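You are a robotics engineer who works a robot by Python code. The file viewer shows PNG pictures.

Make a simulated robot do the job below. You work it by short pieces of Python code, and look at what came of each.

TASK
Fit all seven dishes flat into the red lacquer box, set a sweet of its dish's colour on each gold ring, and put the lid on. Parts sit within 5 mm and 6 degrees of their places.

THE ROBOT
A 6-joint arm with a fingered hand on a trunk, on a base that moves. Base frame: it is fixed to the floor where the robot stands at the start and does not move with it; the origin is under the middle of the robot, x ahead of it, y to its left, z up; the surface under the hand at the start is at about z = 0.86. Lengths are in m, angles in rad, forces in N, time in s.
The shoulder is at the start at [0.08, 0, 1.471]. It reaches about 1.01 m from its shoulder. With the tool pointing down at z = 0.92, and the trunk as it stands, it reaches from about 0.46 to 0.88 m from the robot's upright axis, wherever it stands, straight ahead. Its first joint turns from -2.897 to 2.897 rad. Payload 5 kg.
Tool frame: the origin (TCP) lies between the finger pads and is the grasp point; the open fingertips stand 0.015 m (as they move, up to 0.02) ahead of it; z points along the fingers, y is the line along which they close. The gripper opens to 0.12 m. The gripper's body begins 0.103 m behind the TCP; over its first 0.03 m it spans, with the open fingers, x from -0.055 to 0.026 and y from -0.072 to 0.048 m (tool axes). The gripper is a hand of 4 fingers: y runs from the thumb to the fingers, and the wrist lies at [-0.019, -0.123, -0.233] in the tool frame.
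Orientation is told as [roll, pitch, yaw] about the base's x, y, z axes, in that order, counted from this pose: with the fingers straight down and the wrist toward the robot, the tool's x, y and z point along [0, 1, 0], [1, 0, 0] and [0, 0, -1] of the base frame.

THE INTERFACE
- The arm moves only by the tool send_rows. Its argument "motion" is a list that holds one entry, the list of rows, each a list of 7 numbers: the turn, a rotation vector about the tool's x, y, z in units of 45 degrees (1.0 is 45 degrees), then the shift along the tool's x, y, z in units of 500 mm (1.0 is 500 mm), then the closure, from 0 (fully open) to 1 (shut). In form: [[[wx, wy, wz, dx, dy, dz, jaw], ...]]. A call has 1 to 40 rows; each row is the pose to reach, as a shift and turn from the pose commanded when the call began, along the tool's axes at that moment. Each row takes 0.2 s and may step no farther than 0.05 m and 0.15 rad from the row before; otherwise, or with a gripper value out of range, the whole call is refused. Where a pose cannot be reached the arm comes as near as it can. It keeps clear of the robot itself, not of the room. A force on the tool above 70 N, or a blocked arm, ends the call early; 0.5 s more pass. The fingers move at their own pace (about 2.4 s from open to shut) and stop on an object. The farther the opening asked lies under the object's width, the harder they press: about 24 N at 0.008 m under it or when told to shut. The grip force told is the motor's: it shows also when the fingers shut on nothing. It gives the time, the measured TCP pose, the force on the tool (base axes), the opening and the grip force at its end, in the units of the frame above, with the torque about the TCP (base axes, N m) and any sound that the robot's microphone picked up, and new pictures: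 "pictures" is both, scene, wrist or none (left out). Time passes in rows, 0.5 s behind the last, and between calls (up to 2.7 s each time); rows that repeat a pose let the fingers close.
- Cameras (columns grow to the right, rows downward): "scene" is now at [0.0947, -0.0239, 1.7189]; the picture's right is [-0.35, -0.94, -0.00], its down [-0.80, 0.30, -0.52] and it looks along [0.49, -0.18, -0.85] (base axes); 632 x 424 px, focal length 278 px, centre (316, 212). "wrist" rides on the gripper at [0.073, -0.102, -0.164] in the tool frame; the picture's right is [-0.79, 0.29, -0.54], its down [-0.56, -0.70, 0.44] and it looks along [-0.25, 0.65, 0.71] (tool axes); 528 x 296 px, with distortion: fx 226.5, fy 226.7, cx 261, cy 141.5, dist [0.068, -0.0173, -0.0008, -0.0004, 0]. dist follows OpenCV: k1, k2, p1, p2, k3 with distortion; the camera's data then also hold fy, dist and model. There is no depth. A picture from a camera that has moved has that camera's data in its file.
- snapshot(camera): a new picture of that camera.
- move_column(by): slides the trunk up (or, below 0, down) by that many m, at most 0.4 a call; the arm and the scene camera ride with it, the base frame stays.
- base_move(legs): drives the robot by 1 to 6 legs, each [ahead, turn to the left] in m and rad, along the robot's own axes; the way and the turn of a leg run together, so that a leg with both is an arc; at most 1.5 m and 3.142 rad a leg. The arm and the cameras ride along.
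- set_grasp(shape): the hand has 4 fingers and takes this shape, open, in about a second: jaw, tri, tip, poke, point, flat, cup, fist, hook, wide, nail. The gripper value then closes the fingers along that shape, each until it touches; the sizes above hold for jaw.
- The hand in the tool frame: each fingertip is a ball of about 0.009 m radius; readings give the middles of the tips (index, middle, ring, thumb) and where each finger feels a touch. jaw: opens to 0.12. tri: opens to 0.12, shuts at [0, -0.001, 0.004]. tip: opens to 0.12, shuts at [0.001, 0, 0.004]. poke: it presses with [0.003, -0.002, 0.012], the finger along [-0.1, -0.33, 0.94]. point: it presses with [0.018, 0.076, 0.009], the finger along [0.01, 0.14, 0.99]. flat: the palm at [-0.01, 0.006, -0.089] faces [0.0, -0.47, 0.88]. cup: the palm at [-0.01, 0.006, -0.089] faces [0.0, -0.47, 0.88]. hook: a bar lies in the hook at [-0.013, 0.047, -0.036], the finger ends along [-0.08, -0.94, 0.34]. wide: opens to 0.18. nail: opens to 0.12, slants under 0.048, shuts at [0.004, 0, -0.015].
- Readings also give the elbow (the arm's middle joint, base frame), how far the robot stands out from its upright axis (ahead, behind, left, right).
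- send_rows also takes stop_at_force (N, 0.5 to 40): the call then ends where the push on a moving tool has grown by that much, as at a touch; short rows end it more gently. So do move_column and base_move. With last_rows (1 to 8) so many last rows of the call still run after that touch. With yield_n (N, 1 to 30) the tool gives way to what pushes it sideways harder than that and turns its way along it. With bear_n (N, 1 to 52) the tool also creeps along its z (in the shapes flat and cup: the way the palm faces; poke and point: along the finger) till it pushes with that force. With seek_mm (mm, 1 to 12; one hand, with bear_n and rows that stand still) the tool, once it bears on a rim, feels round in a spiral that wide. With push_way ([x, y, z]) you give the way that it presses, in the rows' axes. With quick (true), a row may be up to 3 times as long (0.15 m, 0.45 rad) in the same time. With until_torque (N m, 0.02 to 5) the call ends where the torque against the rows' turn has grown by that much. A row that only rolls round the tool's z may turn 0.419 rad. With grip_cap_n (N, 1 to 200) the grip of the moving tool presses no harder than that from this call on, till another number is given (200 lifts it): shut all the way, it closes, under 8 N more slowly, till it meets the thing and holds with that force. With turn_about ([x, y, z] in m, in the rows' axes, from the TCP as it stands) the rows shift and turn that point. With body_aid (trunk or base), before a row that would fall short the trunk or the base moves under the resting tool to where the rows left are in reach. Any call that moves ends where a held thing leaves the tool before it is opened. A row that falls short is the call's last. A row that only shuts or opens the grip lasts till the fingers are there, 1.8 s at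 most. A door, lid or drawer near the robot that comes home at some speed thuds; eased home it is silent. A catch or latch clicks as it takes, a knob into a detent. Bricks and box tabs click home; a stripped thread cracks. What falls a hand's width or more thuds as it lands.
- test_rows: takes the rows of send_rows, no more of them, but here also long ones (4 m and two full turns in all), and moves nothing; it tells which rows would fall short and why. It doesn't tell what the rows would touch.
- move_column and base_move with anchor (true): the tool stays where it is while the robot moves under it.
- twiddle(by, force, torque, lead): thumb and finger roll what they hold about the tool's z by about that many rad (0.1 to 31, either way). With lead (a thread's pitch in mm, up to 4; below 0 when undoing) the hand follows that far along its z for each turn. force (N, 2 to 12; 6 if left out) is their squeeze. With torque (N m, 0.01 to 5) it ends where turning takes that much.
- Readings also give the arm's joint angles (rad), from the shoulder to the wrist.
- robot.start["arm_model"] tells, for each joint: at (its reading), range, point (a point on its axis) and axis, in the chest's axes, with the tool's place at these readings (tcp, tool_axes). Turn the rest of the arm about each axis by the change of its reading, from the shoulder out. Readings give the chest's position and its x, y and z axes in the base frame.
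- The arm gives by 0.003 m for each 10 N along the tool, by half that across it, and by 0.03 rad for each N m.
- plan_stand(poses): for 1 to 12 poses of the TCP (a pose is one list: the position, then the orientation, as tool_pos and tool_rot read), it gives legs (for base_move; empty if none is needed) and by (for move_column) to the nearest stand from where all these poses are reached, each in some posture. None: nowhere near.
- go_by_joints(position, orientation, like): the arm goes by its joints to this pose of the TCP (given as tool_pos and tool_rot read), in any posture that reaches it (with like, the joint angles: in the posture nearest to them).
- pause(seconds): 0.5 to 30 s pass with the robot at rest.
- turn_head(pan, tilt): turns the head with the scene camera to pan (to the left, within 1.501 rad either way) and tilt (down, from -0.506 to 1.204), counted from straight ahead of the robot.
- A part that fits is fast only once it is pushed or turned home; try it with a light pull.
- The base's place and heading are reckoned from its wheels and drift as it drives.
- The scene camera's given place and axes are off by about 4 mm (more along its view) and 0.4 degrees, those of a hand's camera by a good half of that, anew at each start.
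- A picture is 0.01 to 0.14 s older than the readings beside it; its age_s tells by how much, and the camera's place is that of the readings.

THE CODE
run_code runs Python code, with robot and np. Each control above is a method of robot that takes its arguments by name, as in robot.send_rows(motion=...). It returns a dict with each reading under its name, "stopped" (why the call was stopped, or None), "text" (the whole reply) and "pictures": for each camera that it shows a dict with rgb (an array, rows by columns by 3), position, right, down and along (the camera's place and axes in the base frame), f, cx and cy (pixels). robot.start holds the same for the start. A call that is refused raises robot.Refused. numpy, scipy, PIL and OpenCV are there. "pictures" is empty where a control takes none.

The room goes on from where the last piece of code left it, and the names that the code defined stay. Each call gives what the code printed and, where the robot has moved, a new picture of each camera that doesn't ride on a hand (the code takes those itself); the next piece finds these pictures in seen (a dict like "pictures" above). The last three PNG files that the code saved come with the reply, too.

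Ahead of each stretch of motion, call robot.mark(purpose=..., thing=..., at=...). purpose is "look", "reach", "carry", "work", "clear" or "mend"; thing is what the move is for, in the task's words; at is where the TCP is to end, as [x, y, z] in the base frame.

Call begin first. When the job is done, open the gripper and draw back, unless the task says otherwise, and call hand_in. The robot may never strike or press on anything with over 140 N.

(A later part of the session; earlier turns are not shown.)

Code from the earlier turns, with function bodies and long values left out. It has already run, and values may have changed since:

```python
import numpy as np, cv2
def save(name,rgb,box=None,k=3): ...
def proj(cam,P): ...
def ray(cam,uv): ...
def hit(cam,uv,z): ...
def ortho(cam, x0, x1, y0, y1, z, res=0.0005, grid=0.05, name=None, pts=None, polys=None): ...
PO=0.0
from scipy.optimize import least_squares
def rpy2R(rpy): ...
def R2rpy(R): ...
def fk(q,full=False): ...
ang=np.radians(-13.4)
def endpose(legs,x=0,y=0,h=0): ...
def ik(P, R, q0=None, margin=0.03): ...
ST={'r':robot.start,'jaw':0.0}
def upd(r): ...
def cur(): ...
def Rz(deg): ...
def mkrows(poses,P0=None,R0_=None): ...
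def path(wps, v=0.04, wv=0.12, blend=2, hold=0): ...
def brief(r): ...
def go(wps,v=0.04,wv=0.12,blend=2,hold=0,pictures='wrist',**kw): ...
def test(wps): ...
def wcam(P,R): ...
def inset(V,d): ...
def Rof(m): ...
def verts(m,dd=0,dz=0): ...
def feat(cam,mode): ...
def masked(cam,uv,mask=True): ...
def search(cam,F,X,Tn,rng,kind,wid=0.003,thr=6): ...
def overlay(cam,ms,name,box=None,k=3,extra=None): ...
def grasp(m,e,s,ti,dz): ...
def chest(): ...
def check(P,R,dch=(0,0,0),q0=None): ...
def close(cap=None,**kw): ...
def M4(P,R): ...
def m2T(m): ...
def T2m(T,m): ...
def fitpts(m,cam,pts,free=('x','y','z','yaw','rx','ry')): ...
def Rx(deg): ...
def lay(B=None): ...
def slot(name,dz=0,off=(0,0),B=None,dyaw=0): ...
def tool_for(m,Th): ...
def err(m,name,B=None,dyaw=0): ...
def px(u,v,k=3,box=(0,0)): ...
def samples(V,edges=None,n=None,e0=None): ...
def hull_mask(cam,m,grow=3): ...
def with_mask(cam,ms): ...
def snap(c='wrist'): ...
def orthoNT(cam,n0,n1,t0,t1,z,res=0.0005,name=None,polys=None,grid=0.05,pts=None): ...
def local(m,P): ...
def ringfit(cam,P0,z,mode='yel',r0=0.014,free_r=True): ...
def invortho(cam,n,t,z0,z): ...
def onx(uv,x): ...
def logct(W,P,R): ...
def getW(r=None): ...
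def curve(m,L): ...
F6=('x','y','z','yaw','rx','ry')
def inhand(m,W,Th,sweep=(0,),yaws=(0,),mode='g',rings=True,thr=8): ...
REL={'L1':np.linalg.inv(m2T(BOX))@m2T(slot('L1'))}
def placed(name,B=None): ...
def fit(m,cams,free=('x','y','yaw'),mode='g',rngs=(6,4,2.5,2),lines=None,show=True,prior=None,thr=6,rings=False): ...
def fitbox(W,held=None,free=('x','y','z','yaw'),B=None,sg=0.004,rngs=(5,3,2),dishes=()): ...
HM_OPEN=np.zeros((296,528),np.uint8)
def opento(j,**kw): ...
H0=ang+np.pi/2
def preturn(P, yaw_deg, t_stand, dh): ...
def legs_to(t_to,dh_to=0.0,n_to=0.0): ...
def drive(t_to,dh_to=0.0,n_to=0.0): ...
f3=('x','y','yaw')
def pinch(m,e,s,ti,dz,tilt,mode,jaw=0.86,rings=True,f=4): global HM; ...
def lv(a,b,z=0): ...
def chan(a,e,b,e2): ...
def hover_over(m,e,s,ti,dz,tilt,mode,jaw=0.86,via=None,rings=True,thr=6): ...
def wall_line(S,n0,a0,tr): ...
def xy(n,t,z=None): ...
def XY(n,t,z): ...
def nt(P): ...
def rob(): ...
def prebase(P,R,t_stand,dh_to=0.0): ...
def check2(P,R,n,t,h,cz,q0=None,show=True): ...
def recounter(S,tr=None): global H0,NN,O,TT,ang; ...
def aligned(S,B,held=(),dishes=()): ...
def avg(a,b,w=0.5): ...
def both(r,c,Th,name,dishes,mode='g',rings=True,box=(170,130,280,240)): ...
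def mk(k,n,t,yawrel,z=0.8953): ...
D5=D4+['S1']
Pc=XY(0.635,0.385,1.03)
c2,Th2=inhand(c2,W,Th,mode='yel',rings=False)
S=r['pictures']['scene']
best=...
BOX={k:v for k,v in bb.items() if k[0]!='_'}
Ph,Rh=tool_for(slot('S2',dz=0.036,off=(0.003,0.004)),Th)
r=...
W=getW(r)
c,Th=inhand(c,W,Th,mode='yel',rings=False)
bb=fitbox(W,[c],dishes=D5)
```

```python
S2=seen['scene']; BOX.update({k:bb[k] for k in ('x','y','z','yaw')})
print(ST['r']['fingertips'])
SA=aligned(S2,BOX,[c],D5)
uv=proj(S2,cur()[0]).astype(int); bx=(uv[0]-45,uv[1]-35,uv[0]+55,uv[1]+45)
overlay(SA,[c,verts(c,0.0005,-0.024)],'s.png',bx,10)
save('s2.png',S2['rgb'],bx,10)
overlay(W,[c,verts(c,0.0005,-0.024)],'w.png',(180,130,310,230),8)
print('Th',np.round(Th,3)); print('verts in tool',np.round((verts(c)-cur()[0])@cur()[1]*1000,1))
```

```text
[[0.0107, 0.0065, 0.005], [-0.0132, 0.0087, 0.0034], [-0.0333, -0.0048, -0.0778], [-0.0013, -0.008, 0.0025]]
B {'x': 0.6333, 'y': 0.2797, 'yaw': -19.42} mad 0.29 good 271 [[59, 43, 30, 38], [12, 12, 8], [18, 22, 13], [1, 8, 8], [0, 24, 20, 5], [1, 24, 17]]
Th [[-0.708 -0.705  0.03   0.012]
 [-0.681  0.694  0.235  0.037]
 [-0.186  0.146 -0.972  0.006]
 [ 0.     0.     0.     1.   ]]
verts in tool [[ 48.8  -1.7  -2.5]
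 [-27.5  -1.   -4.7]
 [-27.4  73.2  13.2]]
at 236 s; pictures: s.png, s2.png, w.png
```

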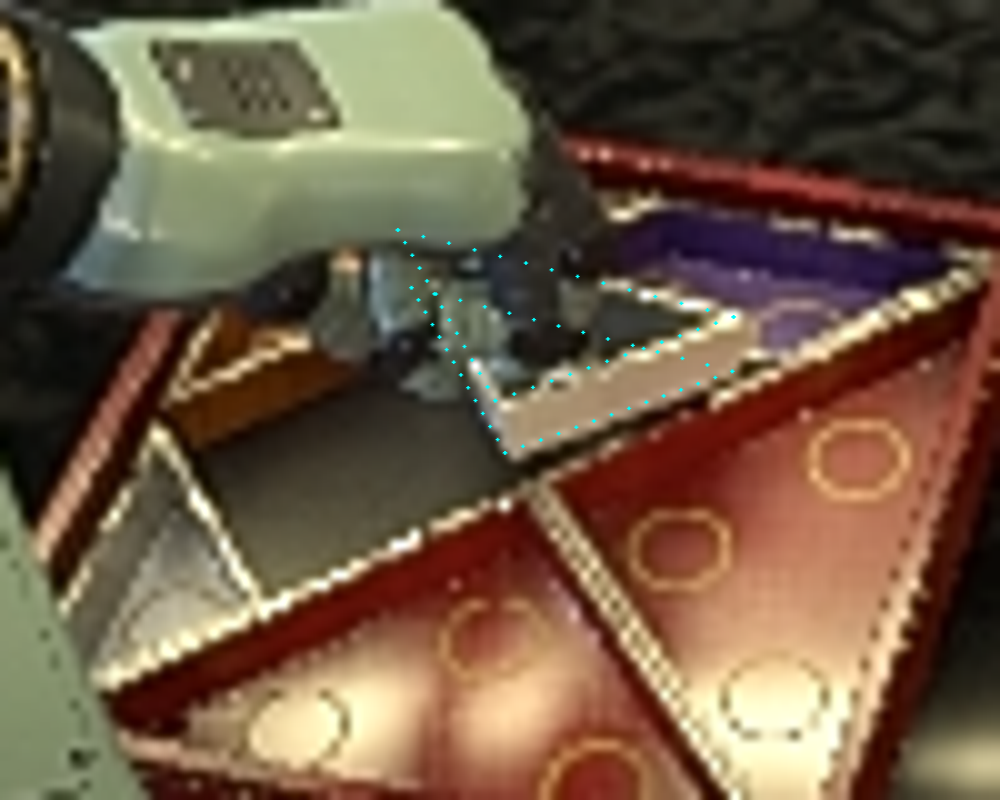

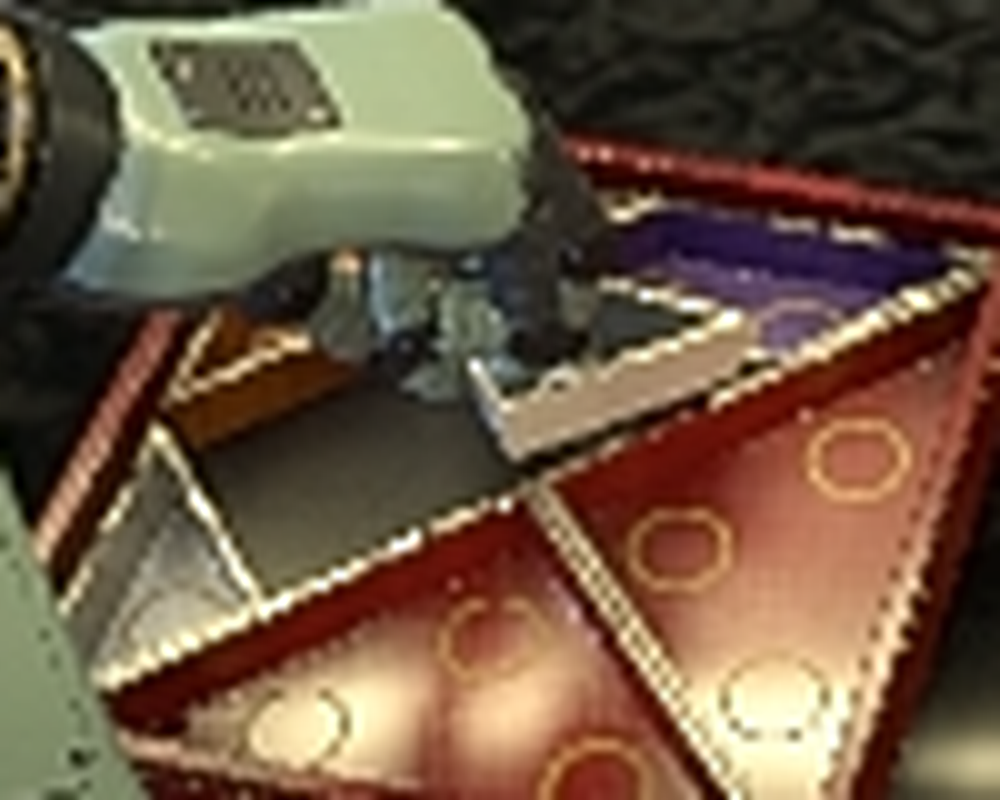

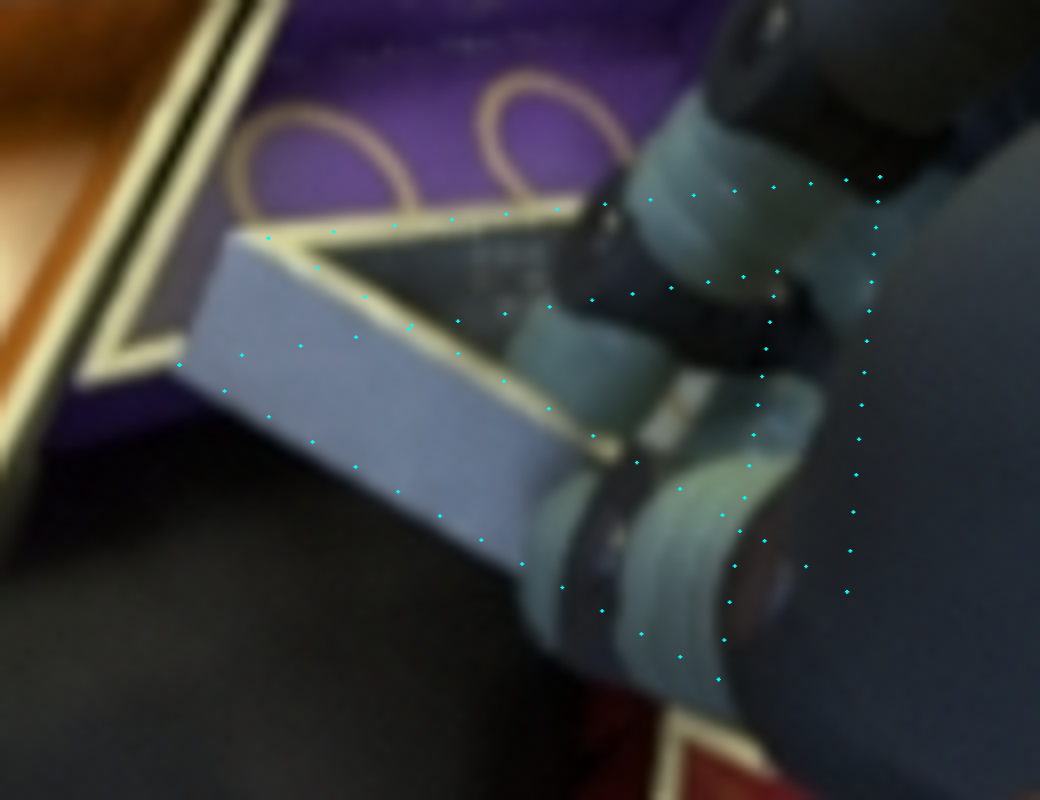

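```python
def jointfit(c,pts,wp=1.0):
    # pts: list of (cam, vertex index, dd, dz, uv)
    obs=c['_obs']; m0={k:v for k,v in c.items() if k[0]!='_'}
    def f(x):
        mm=dict(m0); mm.update(zip(F6,x))
        e=[(((proj(cm,curve(mm,L)[0])-q)*nrm).sum(1))[ok] for cm,L,q,nrm,ok,ei in obs]
        e+=[wp*(proj(cm,verts(mm,dd,dz)[i])-np.array(uv)) for cm,i,dd,dz,uv in pts]
        return np.r_[np.concatenate(e),(np.array(x)-[m0[k] for k in F6])*np.array([1/.1 if k in('rx','ry','yaw') else 1/.006 for k in F6])*0.3]
    s=least_squares(f,[m0[k] for k in F6],x_scale=[0.01 if k in('yaw','rx','ry') else 0.001 for k in F6])
    m0.update(zip(F6,map(float,s.x))); print('res',np.round(s.fun,2)); return m0
o=np.array([PO,PO])
pts=[(SA,1,0,0,np.array(px(503,410,10,bx))+o),(SA,2,0,0,np.array(px(742,318,10,bx))+o),(SA,1,-0.0003,-0.024,np.array(px(515,462,10,bx))+o),(W,0,0.0,-0.024,np.array(px(174,368,8,(180,130)))+o)]
cj=jointfit(c,pts); print({k:round(np.degrees(cj[k]),1) for k in ('rx','ry')}); err(cj,'S2')
for n in D5: pass
print('verts in tool',np.round((verts(cj)-cur()[0])@cur()[1]*1000,1))
overlay(SA,[cj,verts(cj,0.0005,-0.024)]+[placed(n) for n in D5],'s.png',bx,10)
for n in D5: err(placed(n),n)
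```

```text
res [ 0.08  0.01 -0.15 -0.01  0.02  0.06  0.1  -0.11  0.11  0.03  0.26  0.08
  0.21  0.34  0.25 -0.74  0.1   0.18 -0.14 -0.38 -0.14 -0.54  0.02 -0.14
 -0.14 -0.    0.02 -0.04]
{'rx': np.float64(-2.6), 'ry': np.float64(-2.4)}
  S2 corner errors mm (layout X,Y,z) [[-2.5, 1.9, 36.0], [0.7, 5.0, 35.8], [-2.2, 8.2, 31.2]] yaw -3.2
verts in tool [[ 48.1   0.4   1.1]
 [-28.2   1.3  -2.2]
 [-28.1  75.4  16. ]]
  L1 corner errors mm (layout X,Y,z) [[0.7, -0.6, 0.0], [0.8, -0.7, 0.0], [0.9, -0.6, 0.0]] yaw -0.0
  L2 corner errors mm (layout X,Y,z) [[-0.7, -1.7, 0.0], [-0.1, -1.2, 0.0], [-0.7, -0.7, 0.0]] yaw 0.3
  M corner errors mm (layout X,Y,z) [[-0.2, -0.6, 0.0], [-0.2, -0.1, 0.0], [-0.7, -0.1, 0.0]] yaw 0.2
  P corner errors mm (layout X,Y,z) [[-0.5, 1.2, 0.0], [-0.5, -0.1, 0.0], [0.1, -0.7, 0.0], [0.1, 0.6, 0.0]] yaw 0.6
  S1 corner errors mm (layout X,Y,z) [[0.4, 1.4, 0.0], [0.4, 1.4, 0.0], [0.4, 1.4, 0.0]] yaw 0.0
at 236 s; pictures: s.png
```

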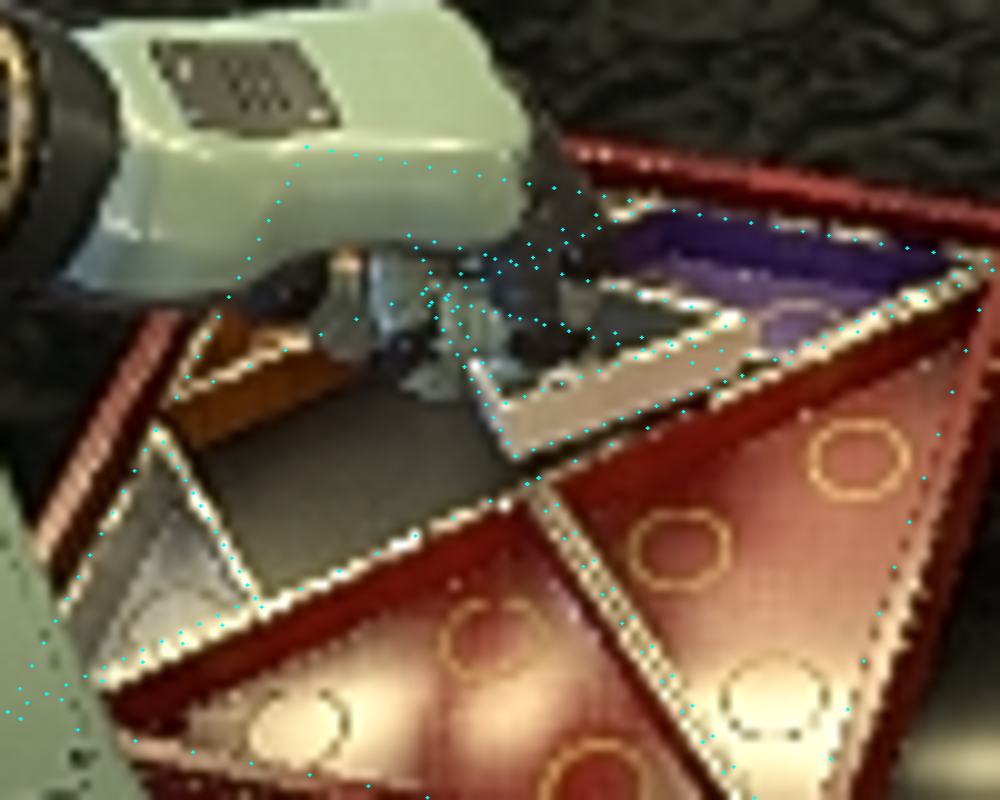

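```python
cm={k:(0.65*cj[k]+0.35*c[k] if k in F6 else cj[k]) for k in cj}
Th=np.linalg.inv(M4(*cur()))@m2T(cm)
P1,R1=tool_for(slot('S2',dz=0.028,off=(0.004,0.0035)),Th); P2,R2=tool_for(slot('S2',dz=0.008,off=(0.004,0.0035)),Th)
print(np.degrees(R2rpy(R2))); check(P2,R2)
r=go([(P1,R1,None,0.008),(P2,R2,None,0.008)],wv=0.05,blend=1,hold=1,stop_at_force=3,pictures='both')
W=getW(r); c=T2m(M4(*cur())@Th,cm); err(c,'S2')
bb=fitbox(W,[c],dishes=D5); err(c,'S2',bb)
S2=r['pictures']['scene']; SA=aligned(S2,bb,[c],D5)
uv=proj(S2,cur()[0]).astype(int); bx=(uv[0]-45,uv[1]-35,uv[0]+55,uv[1]+45)
overlay(SA,[c],'s.png',bx,10)
overlay(W,[c,verts(c,0.0005,-0.024)]+[placed(n,bb) for n in D5],'w.png',(140,100,340,280),5)
```

```text
[  2.34414659 -13.73782586 -65.20297339]
ik err 0.0000 q [ 1.    0.57  0.    1.47 -0.91 -1.78  1.19] elbow n,t,z [0.224 0.368 0.979] wrist n,t [0.5   0.531]
t 238.0 stop: None pos [0.6527 0.2981 0.9009] rot [  2.9 -13.8 -65.3] F [0.1, 0.5, -1.4] T [0.01, 0.0, -0.02] w 0.0001 gf 23.8
   | touch: [[0.0103, 0.0014, 0.0038], [-0.0131, 0.0014, 0.0027], -, [-0.0008, -0.0017, 0.0042]]
   | joints allow a turn about the tool's z of: [0.524, -2.967]
  S2 corner errors mm (layout X,Y,z) [[2.6, 5.2, 7.9], [2.5, 5.1, 7.2], [2.6, 5.1, 7.3]] yaw 0.1
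B {'x': 0.627, 'y': 0.2828, 'z': 0.9065, 'yaw': -19.72} mad 0.38 good 212 [[0, 53, 34, 3], [13, 52, 30, 7], [0, 16, 6], [16, 7, 2], [23, 1, 24], [0, 0, 16, 24], [0, 10, 0]]
  S2 corner errors mm (layout X,Y,z) [[3.6, 4.6, 8.3], [3.4, 4.4, 7.7], [3.6, 4.2, 7.8]] yaw 0.2
B {'x': 0.6337, 'y': 0.2795, 'yaw': -19.41} mad 0.30 good 273 [[59, 52, 34, 45], [12, 9, 8], [18, 20, 17], [9, 0, 9], [0, 22, 20, 7], [3, 24, 21]]
at 238 s; pictures: scene, s.png, w.png
```

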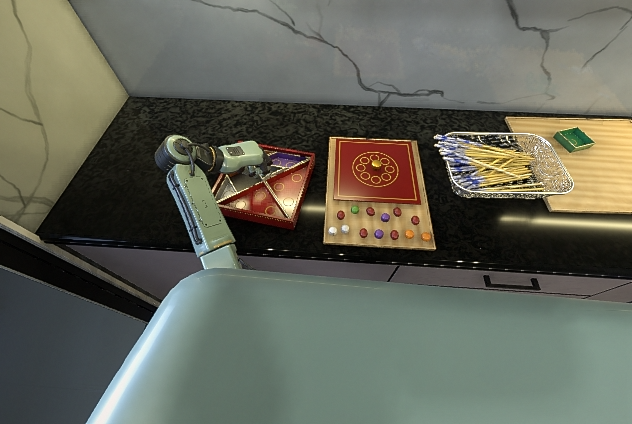

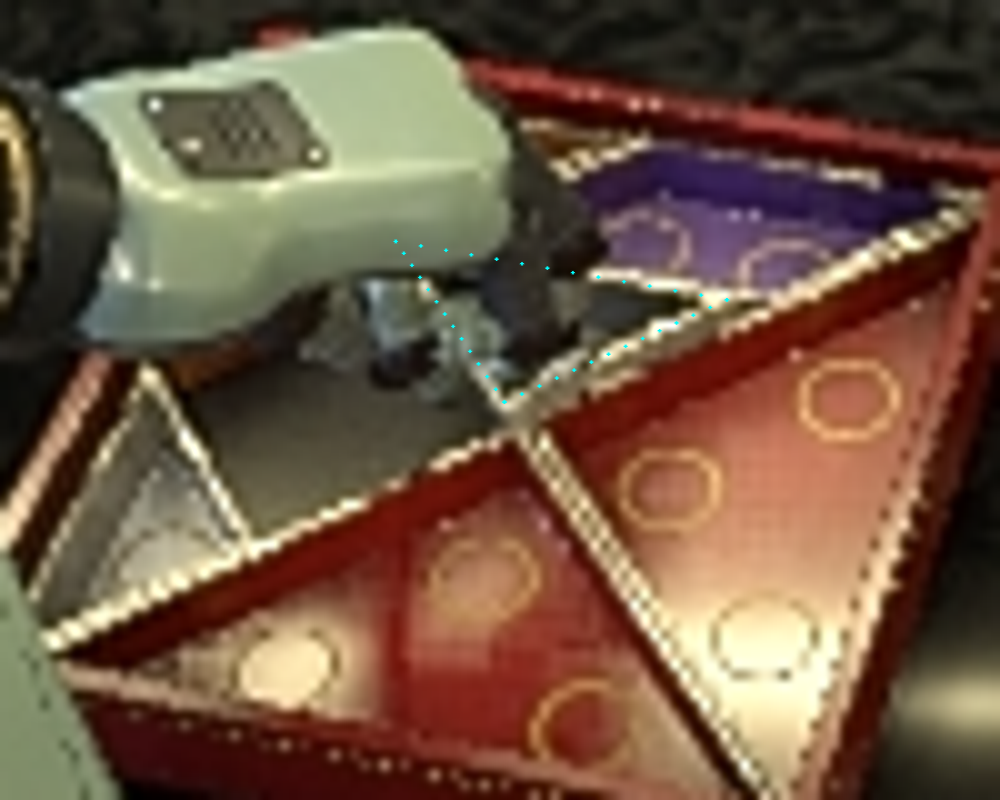

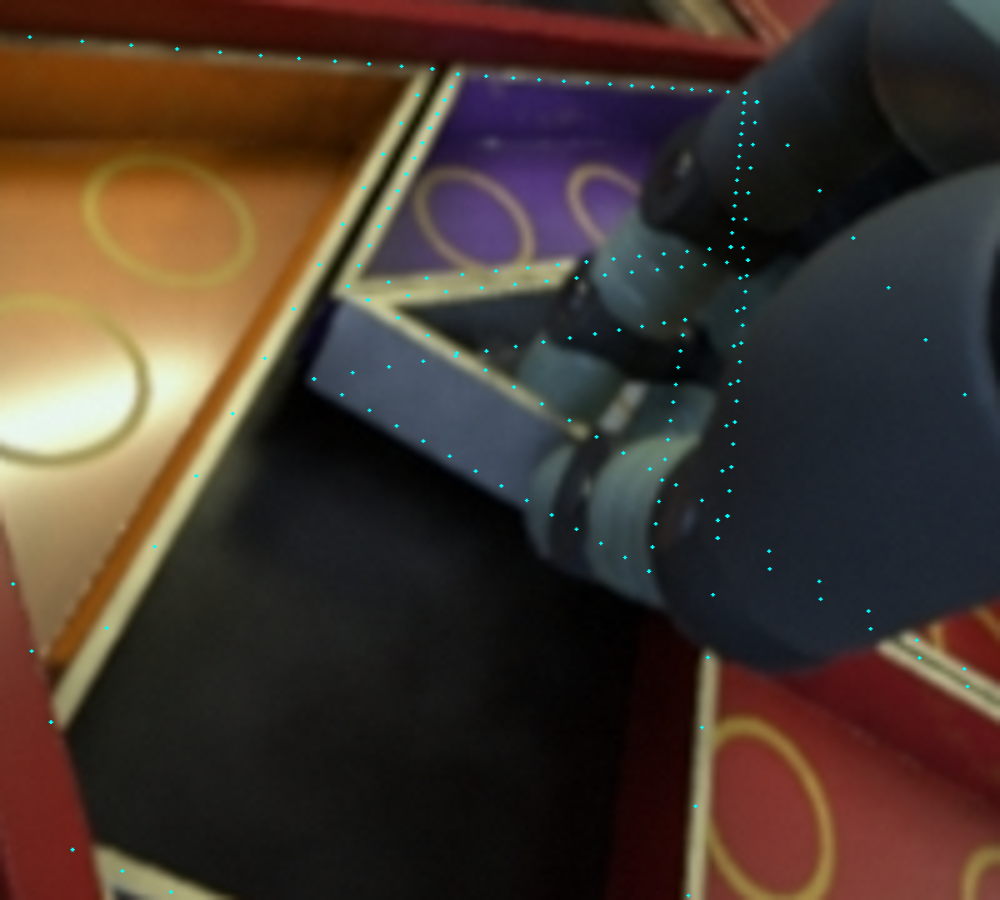

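```python
P,R=cur()
r=go([(P+lv(-0.0036,-0.0048,-0.0055),R,None,0.004),(P+lv(-0.0038,-0.005,-0.0095),R,None,0.003)],blend=1,hold=1,stop_at_force=3.5,pictures='both')
W=getW(r); c=T2m(M4(*cur())@Th,cm); err(c,'S2')
bb=fitbox(W,[c],dishes=D5); err(c,'S2',bb)
S2=r['pictures']['scene']; SA=aligned(S2,bb,[c],D5)
uv=proj(S2,cur()[0]).astype(int); bx=(uv[0]-45,uv[1]-35,uv[0]+55,uv[1]+45)
save('s.png',S2['rgb'],bx,10)
overlay(W,[c],'w.png',(140,100,340,280),5)
```

```text
t 239.4 stop: None pos [0.6571 0.293  0.893 ] rot [  2.8 -13.8 -65.3] F [-1.4, 0.1, -0.3] T [0.03, 0.02, 0.01] w 0.0001 gf 24.4
   | touch: [[0.0102, 0.0008, 0.0034], [-0.0128, 0.002, 0.0028], -, [-0.001, -0.0017, 0.0042]]
   | joints allow a turn about the tool's z of: [0.524, -2.967]
  S2 corner errors mm (layout X,Y,z) [[-0.8, -0.7, -0.1], [-0.8, -0.7, -0.6], [-0.8, -0.7, -0.5]] yaw 0.0
B {'x': 0.628, 'y': 0.2814, 'z': 0.9067, 'yaw': -19.51} mad 0.31 good 191 [[0, 51, 33, 0], [2, 51, 26, 2], [0, 17, 7], [13, 7, 1], [24, 1, 23], [0, 0, 15, 24], [0, 6, 0]]
  S2 corner errors mm (layout X,Y,z) [[1.0, 0.0, 0.1], [1.0, 0.0, -0.4], [1.0, 0.1, -0.3]] yaw -0.0
B {'x': 0.6336, 'y': 0.2796, 'yaw': -19.45} mad 0.31 good 273 [[59, 54, 40, 43], [10, 6, 8], [17, 20, 19], [10, 1, 2], [0, 23, 19, 6], [0, 24, 19]]
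at 239 s; pictures: scene, s.png, w.png
```

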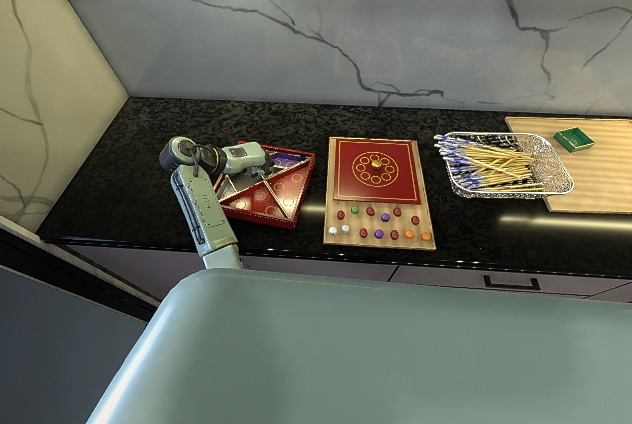

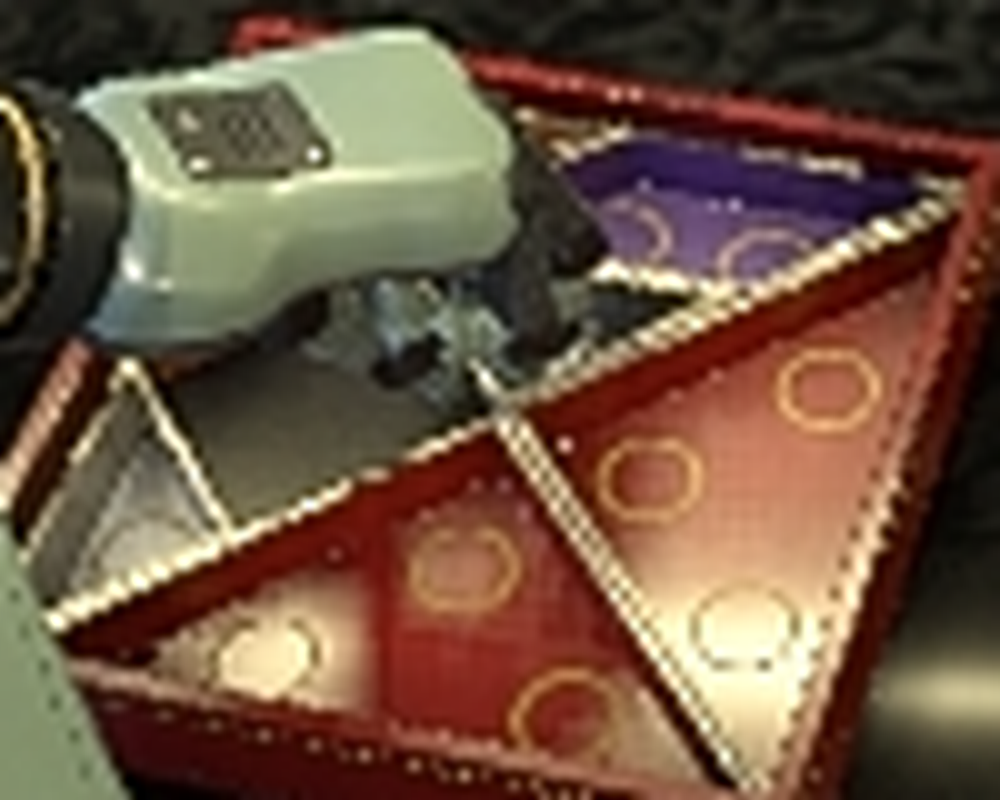

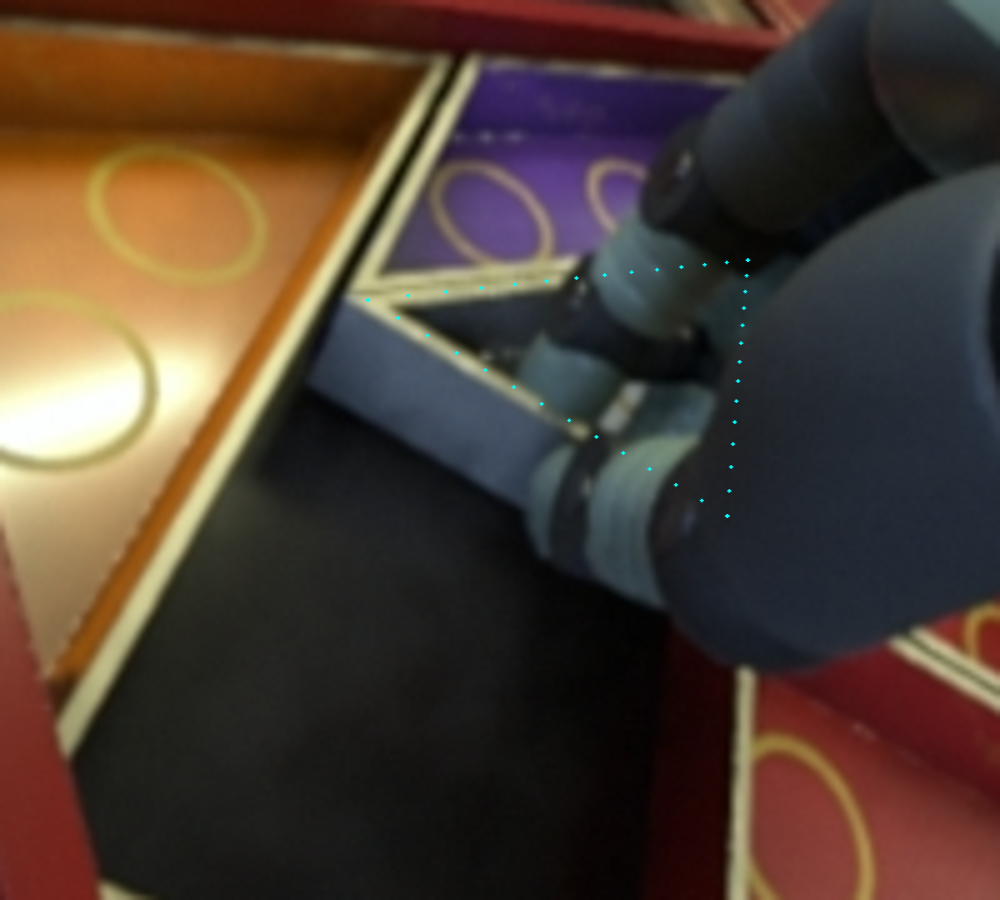

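```python
P,R=cur()
robot.mark(purpose='clear',thing='second white dish',at=[float(v) for v in P+[0,0,0.06]])
opento(0.905); HM=HM_OPEN
r=go([(P+[0,0,0.025],R,0.905,0.012),(P+[0,0,0.06],R,0.88,0.025)],blend=1,pictures='both')
W=getW(r); bb=fitbox(W,[],dishes=D5)
s2=fit(dict(slot('S2',B=bb)),[W],f3,mode='g',rngs=(4,3,2),thr=12); err(s2,'S2',bb)
overlay(W,[s2]+[placed(n,bb) for n in D5],'w.png',(100,100,340,296),4)
S2=r['pictures']['scene']; save('s.png',S2['rgb'],(205,130,325,235),8)
Q0=mk('Q',0.845,-0.634,20)
Pq=np.array([Q0['x'],Q0['y'],0.895]); Rq=Rz(np.degrees(ang)+20)
for dh in (-0.35,-0.5,-0.65):
    for t in (-0.70,-0.76,-0.82):
        print(dh,t,end=''); check2(Pq,Rq,0.08*np.sin(-dh)*0,t,H0+dh,1.30)
print(chest(),ST['r']['robot x, y, heading'])
```

```text
t 240.9 stop: None pos [0.6571 0.293  0.8931] rot [  2.9 -13.8 -65.3] F [0.6, -0.4, 0.1] T [0.01, -0.02, 0.0] w 0.0104 gf 0.0
   | mean force: [0.16, 0.03, 0.23]
   | joints allow a turn about the tool's z of: [0.524, -2.967]
t 242.5 stop: None pos [0.6586 0.2929 0.9532] rot [  2.5 -13.6 -65.1] F [0.3, -0.5, -0.4] T [0.0, 0.02, 0.0] w 0.0137 gf 0.0
   | joints allow a turn about the tool's z of: [0.349, -2.618]
B {'x': 0.6283, 'y': 0.2807, 'z': 0.9066, 'yaw': -19.6} mad 0.29 good 240 [[15, 49, 29, 0], [16, 48, 22, 0], [0, 14, 6], [12, 6, 0], [21, 17, 24], [14, 0, 15, 24], [0, 0, 0]]
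S {'x': 0.6912, 'y': 0.2657, 'yaw': 160.89} mad 0.08 good 35 [[19, 0, 17]]
  S2 corner errors mm (layout X,Y,z) [[7.0, -3.8, 0.0], [6.5, -4.3, 0.0], [7.0, -4.8, 0.0]] yaw 0.5
-0.35 -0.7  err 0.0000 q [ 1.32  1.04  0.    0.65  0.29 -1.11 -0.5 ] elbow [ 0.4  -0.66  1.13]
-0.35 -0.76  err 0.0000 q [ 1.23  1.02  0.    0.69  0.24 -1.11 -0.4 ] elbow [ 0.39 -0.69  1.12]
-0.35 -0.82  err 0.0000 q [ 1.15  1.03  0.    0.67  0.19 -1.08 -0.31] elbow [ 0.39 -0.72  1.12]
-0.5 -0.7  err 0.0000 q [ 1.16  0.98  0.    0.77  0.28 -1.17 -0.47] elbow [ 0.4  -0.66  1.11]
-0.5 -0.76  err 0.0000 q [ 1.08  0.97  0.    0.8   0.23 -1.16 -0.38] elbow [ 0.4  -0.69  1.1 ]
-0.5 -0.82  err 0.0000 q [ 0.99  0.98  0.    0.78  0.18 -1.13 -0.29] elbow [ 0.4  -0.72  1.1 ]
-0.65 -0.7  err 0.0000 q [ 1.    0.93  0.    0.86  0.27 -1.21 -0.45] elbow [ 0.4  -0.67  1.09]
-0.65 -0.76  err 0.0000 q [ 0.92  0.93  0.    0.88  0.22 -1.2  -0.36] elbow [ 0.4  -0.7   1.09]
-0.65 -0.82  err 0.0000 q [ 0.83  0.94  0.    0.86  0.17 -1.17 -0.27] elbow [ 0.4  -0.72  1.09]
(array([0.0048, 0.1613, 1.301 ]), array([[ 2.010e-01, -9.796e-01,  3.000e-04],
       [ 9.796e-01,  2.010e-01,  0.000e+00],
       [ 0.000e+00,  3.000e-04,  1.000e+00]])) [0.0004, 0.16, 1.365]
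at 242 s; pictures: scene, w.png, s.png
```

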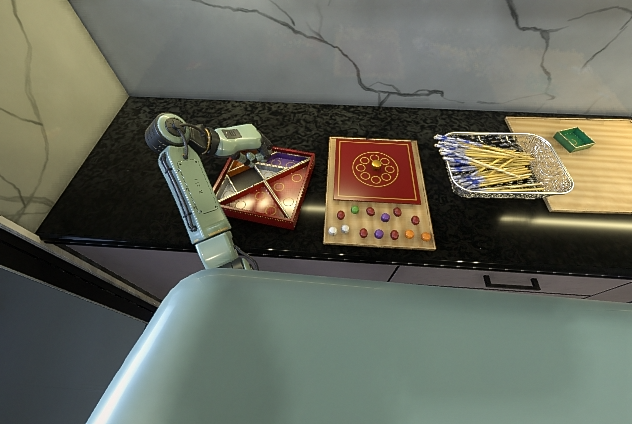

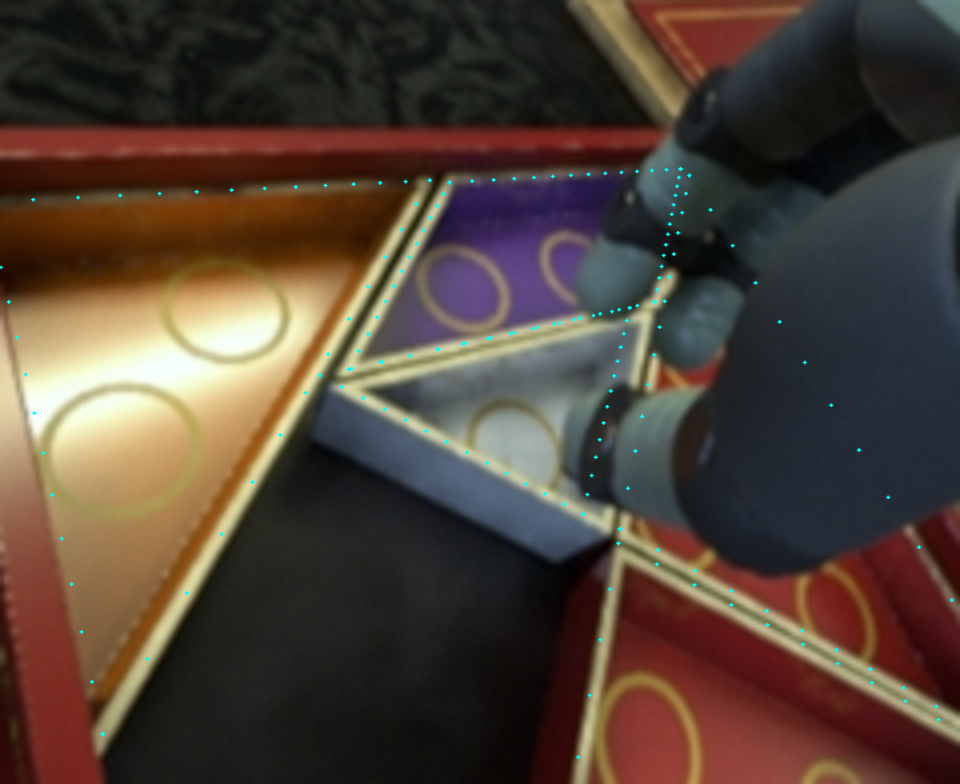

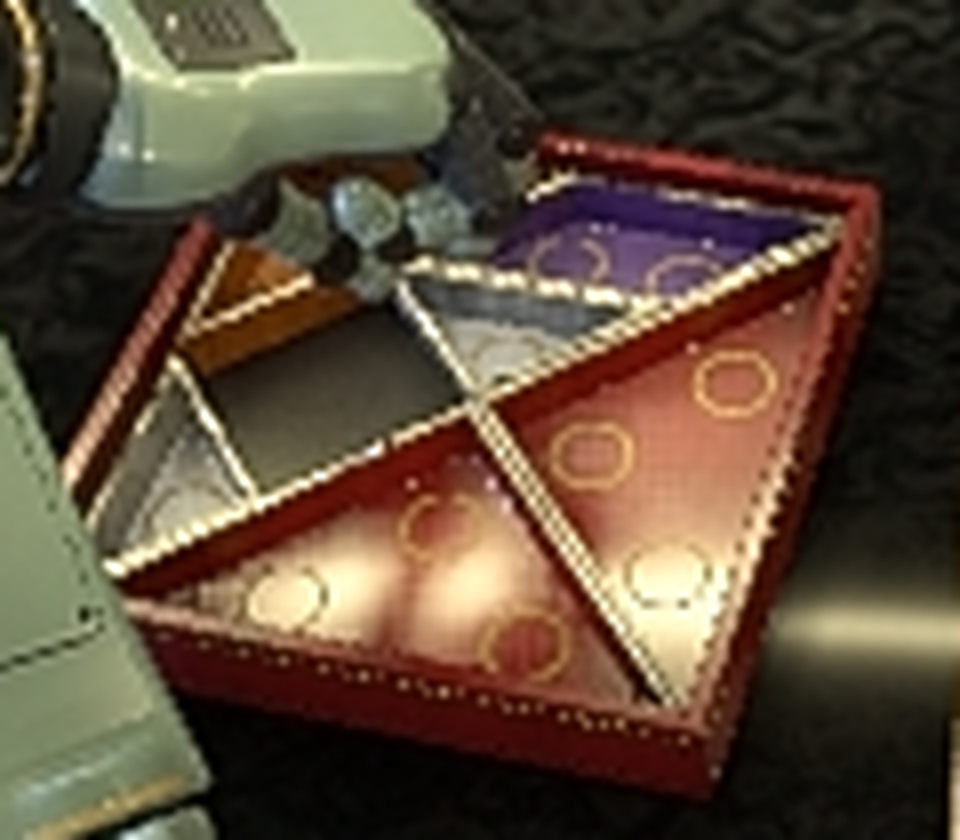

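```python
s2=fit(dict(slot('S2',B=bb,off=(0.0005,0.0005))),[W],f3,mode='g',rngs=(1.5,1.2),thr=12); err(s2,'S2',bb)
overlay(W,[s2],'w.png',(160,150,290,260),8)
REL['S2']=np.linalg.inv(m2T(bb))@m2T(s2); D6=list(D5)+['S2']; BOX.update({k:bb[k] for k in ('x','y','z','yaw')})
# green square from the head camera
SA=aligned(S2,BOX,[],D6)
q0=fit(Q0,[S2],f3,mode='r',rngs=(6,4,2),thr=15); print(nt([q0['x'],q0['y']]),np.degrees(q0['yaw']-ang))
overlay(S2,[q0],'s.png',(540,115,610,165),10)
Pb,Rb=prebase(Pq+xy(-0.03,0,0.135),Rq,-0.74,-0.45); print(nt(Pb),np.degrees(R2rpy(Rb)[2]-ang))
P,R=cur()
wps=[(P+xy(0.015,0.015,0.04),R,0.8,0.04),(Pb,Rb,0.13,0.045)]
ps=path(wps,0.045,0.14); print(len(ps)); q=None
for p_,R_,j in ps[::3]+[ps[-1]]: q=check(p_,R_,q0=q)
```

```text
S {'x': 0.6852, 'y': 0.2628, 'yaw': 160.88} mad 0.01 good 32 [[17, 0, 15]]
  S2 corner errors mm (layout X,Y,z) [[2.2, 0.8, 0.0], [1.7, 0.4, 0.0], [2.2, -0.1, 0.0]] yaw 0.5
B {'x': 0.6337, 'y': 0.2795, 'yaw': -19.43} mad 0.33 good 343 [[59, 51, 41, 39], [23, 13, 9], [23, 23, 14], [9, 11, 11], [24, 24, 24, 6], [3, 24, 20], [24, 5, 24]]
Q {'x': 0.7015, 'y': -0.7794, 'yaw': 9.31} mad 0.35 good 86 [[24, 24, 24, 24]]
[ 0.84815624 -0.65191369] 18.912593073297412
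[0.70464245 0.58071472] 43.59223728107433
16
ik err 0.0000 q [ 1.01  0.65  0.    1.52 -0.93 -1.85  1.08] elbow n,t,z [0.246 0.377 0.999] wrist n,t [0.508 0.529]
ik err 0.0000 q [ 1.01  0.7   0.    1.55 -0.82 -1.79  0.86] elbow n,t,z [0.26  0.387 1.016] wrist n,t [0.509 0.532]
ik err 0.0000 q [ 1.04  0.71  0.    1.6  -0.57 -1.68  0.55] elbow n,t,z [0.266 0.38  1.018] wrist n,t [0.51  0.512]
ik err 0.0000 q [ 1.09  0.77  0.    1.55 -0.26 -1.61  0.23] elbow n,t,z [0.287 0.372 1.034] wrist n,t [0.537 0.491]
ik err 0.0000 q [ 1.14  0.88  0.    1.37  0.04 -1.57 -0.09] elbow n,t,z [0.319 0.369 1.071] wrist n,t [0.586 0.48 ]
ik err 0.0000 q [ 1.16  0.99  0.    1.16  0.23 -1.54 -0.32] elbow n,t,z [0.344 0.371 1.11 ] wrist n,t [0.629 0.482]
ik err 0.0000 q [ 1.16  0.99  0.    1.16  0.23 -1.54 -0.32] elbow n,t,z [0.344 0.371 1.11 ] wrist n,t [0.629 0.482]
at 242 s; pictures: w.png, s.png
```

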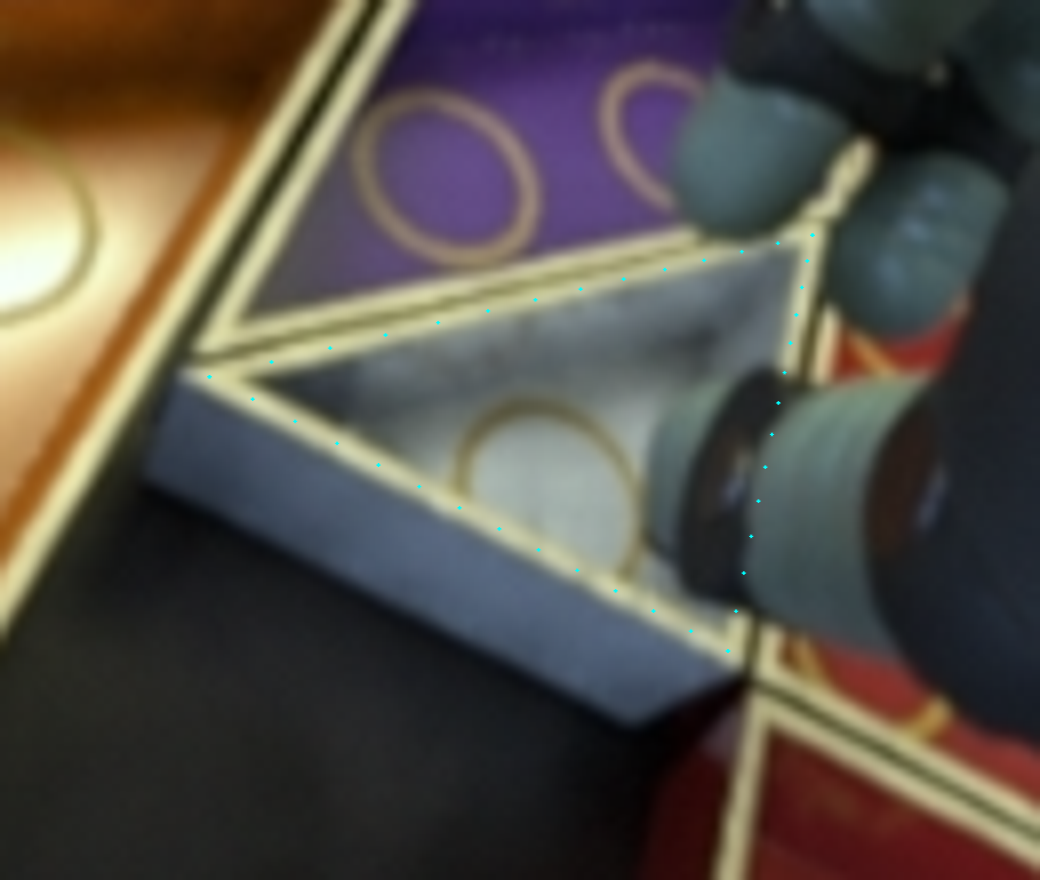

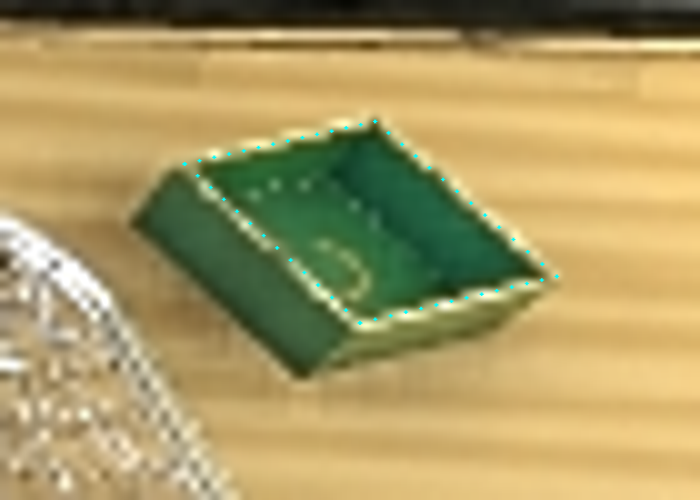

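```python
robot.mark(purpose='reach',thing='green square dish',at=[float(q0['x']),float(q0['y']),0.895])
r=go(wps,v=0.045,wv=0.14,pictures='both'); print(r['fingertips'])
Wg=getW(r); Sg=r['pictures']['scene']; BOXg=dict(BOX); ROBg=rob()
save('w.png',Wg['rgb'],None,2)
save('s0.png',Sg['rgb'],(205,110,455,260),5)
r=drive(-0.75,-0.45)
S=r['pictures']['scene']; recounter(S)
W=getW(); save('w2.png',W['rgb'],None,2)
```

```text
t 246.1 stop: None pos [0.7628 0.4581 1.0283] rot [-0.2  0.3 33.9] F [-1.1, -0.4, -0.3] T [-0.03, -0.03, -0.05] w 0.082 gf 0.1
   | joints allow a turn about the tool's z of: [1.571, -0.698]
[[0.0118, 0.0497, 0.0049], [-0.0105, 0.0504, 0.005], [-0.0329, -0.0088, -0.0658], [-0.0001, -0.0514, 0.0042]]
t 253.2 stop: None pos [ 0.6453 -0.7954  1.0285] rot [-0.1 -0.1  9.2] F [0.1, -0.5, 0.9] T [0.0, 0.0, 0.01] w 0.1056 gf 0.0
robot n,t,h [-0.0175 -0.7702  0.935 ]
counter 90 -9.3 [-0.0329  0.006 ] robot [-0.0145 -0.7701  0.935 ] H0 1.4085
at 253 s; pictures: scene, w.png, s0.png, w2.png
```

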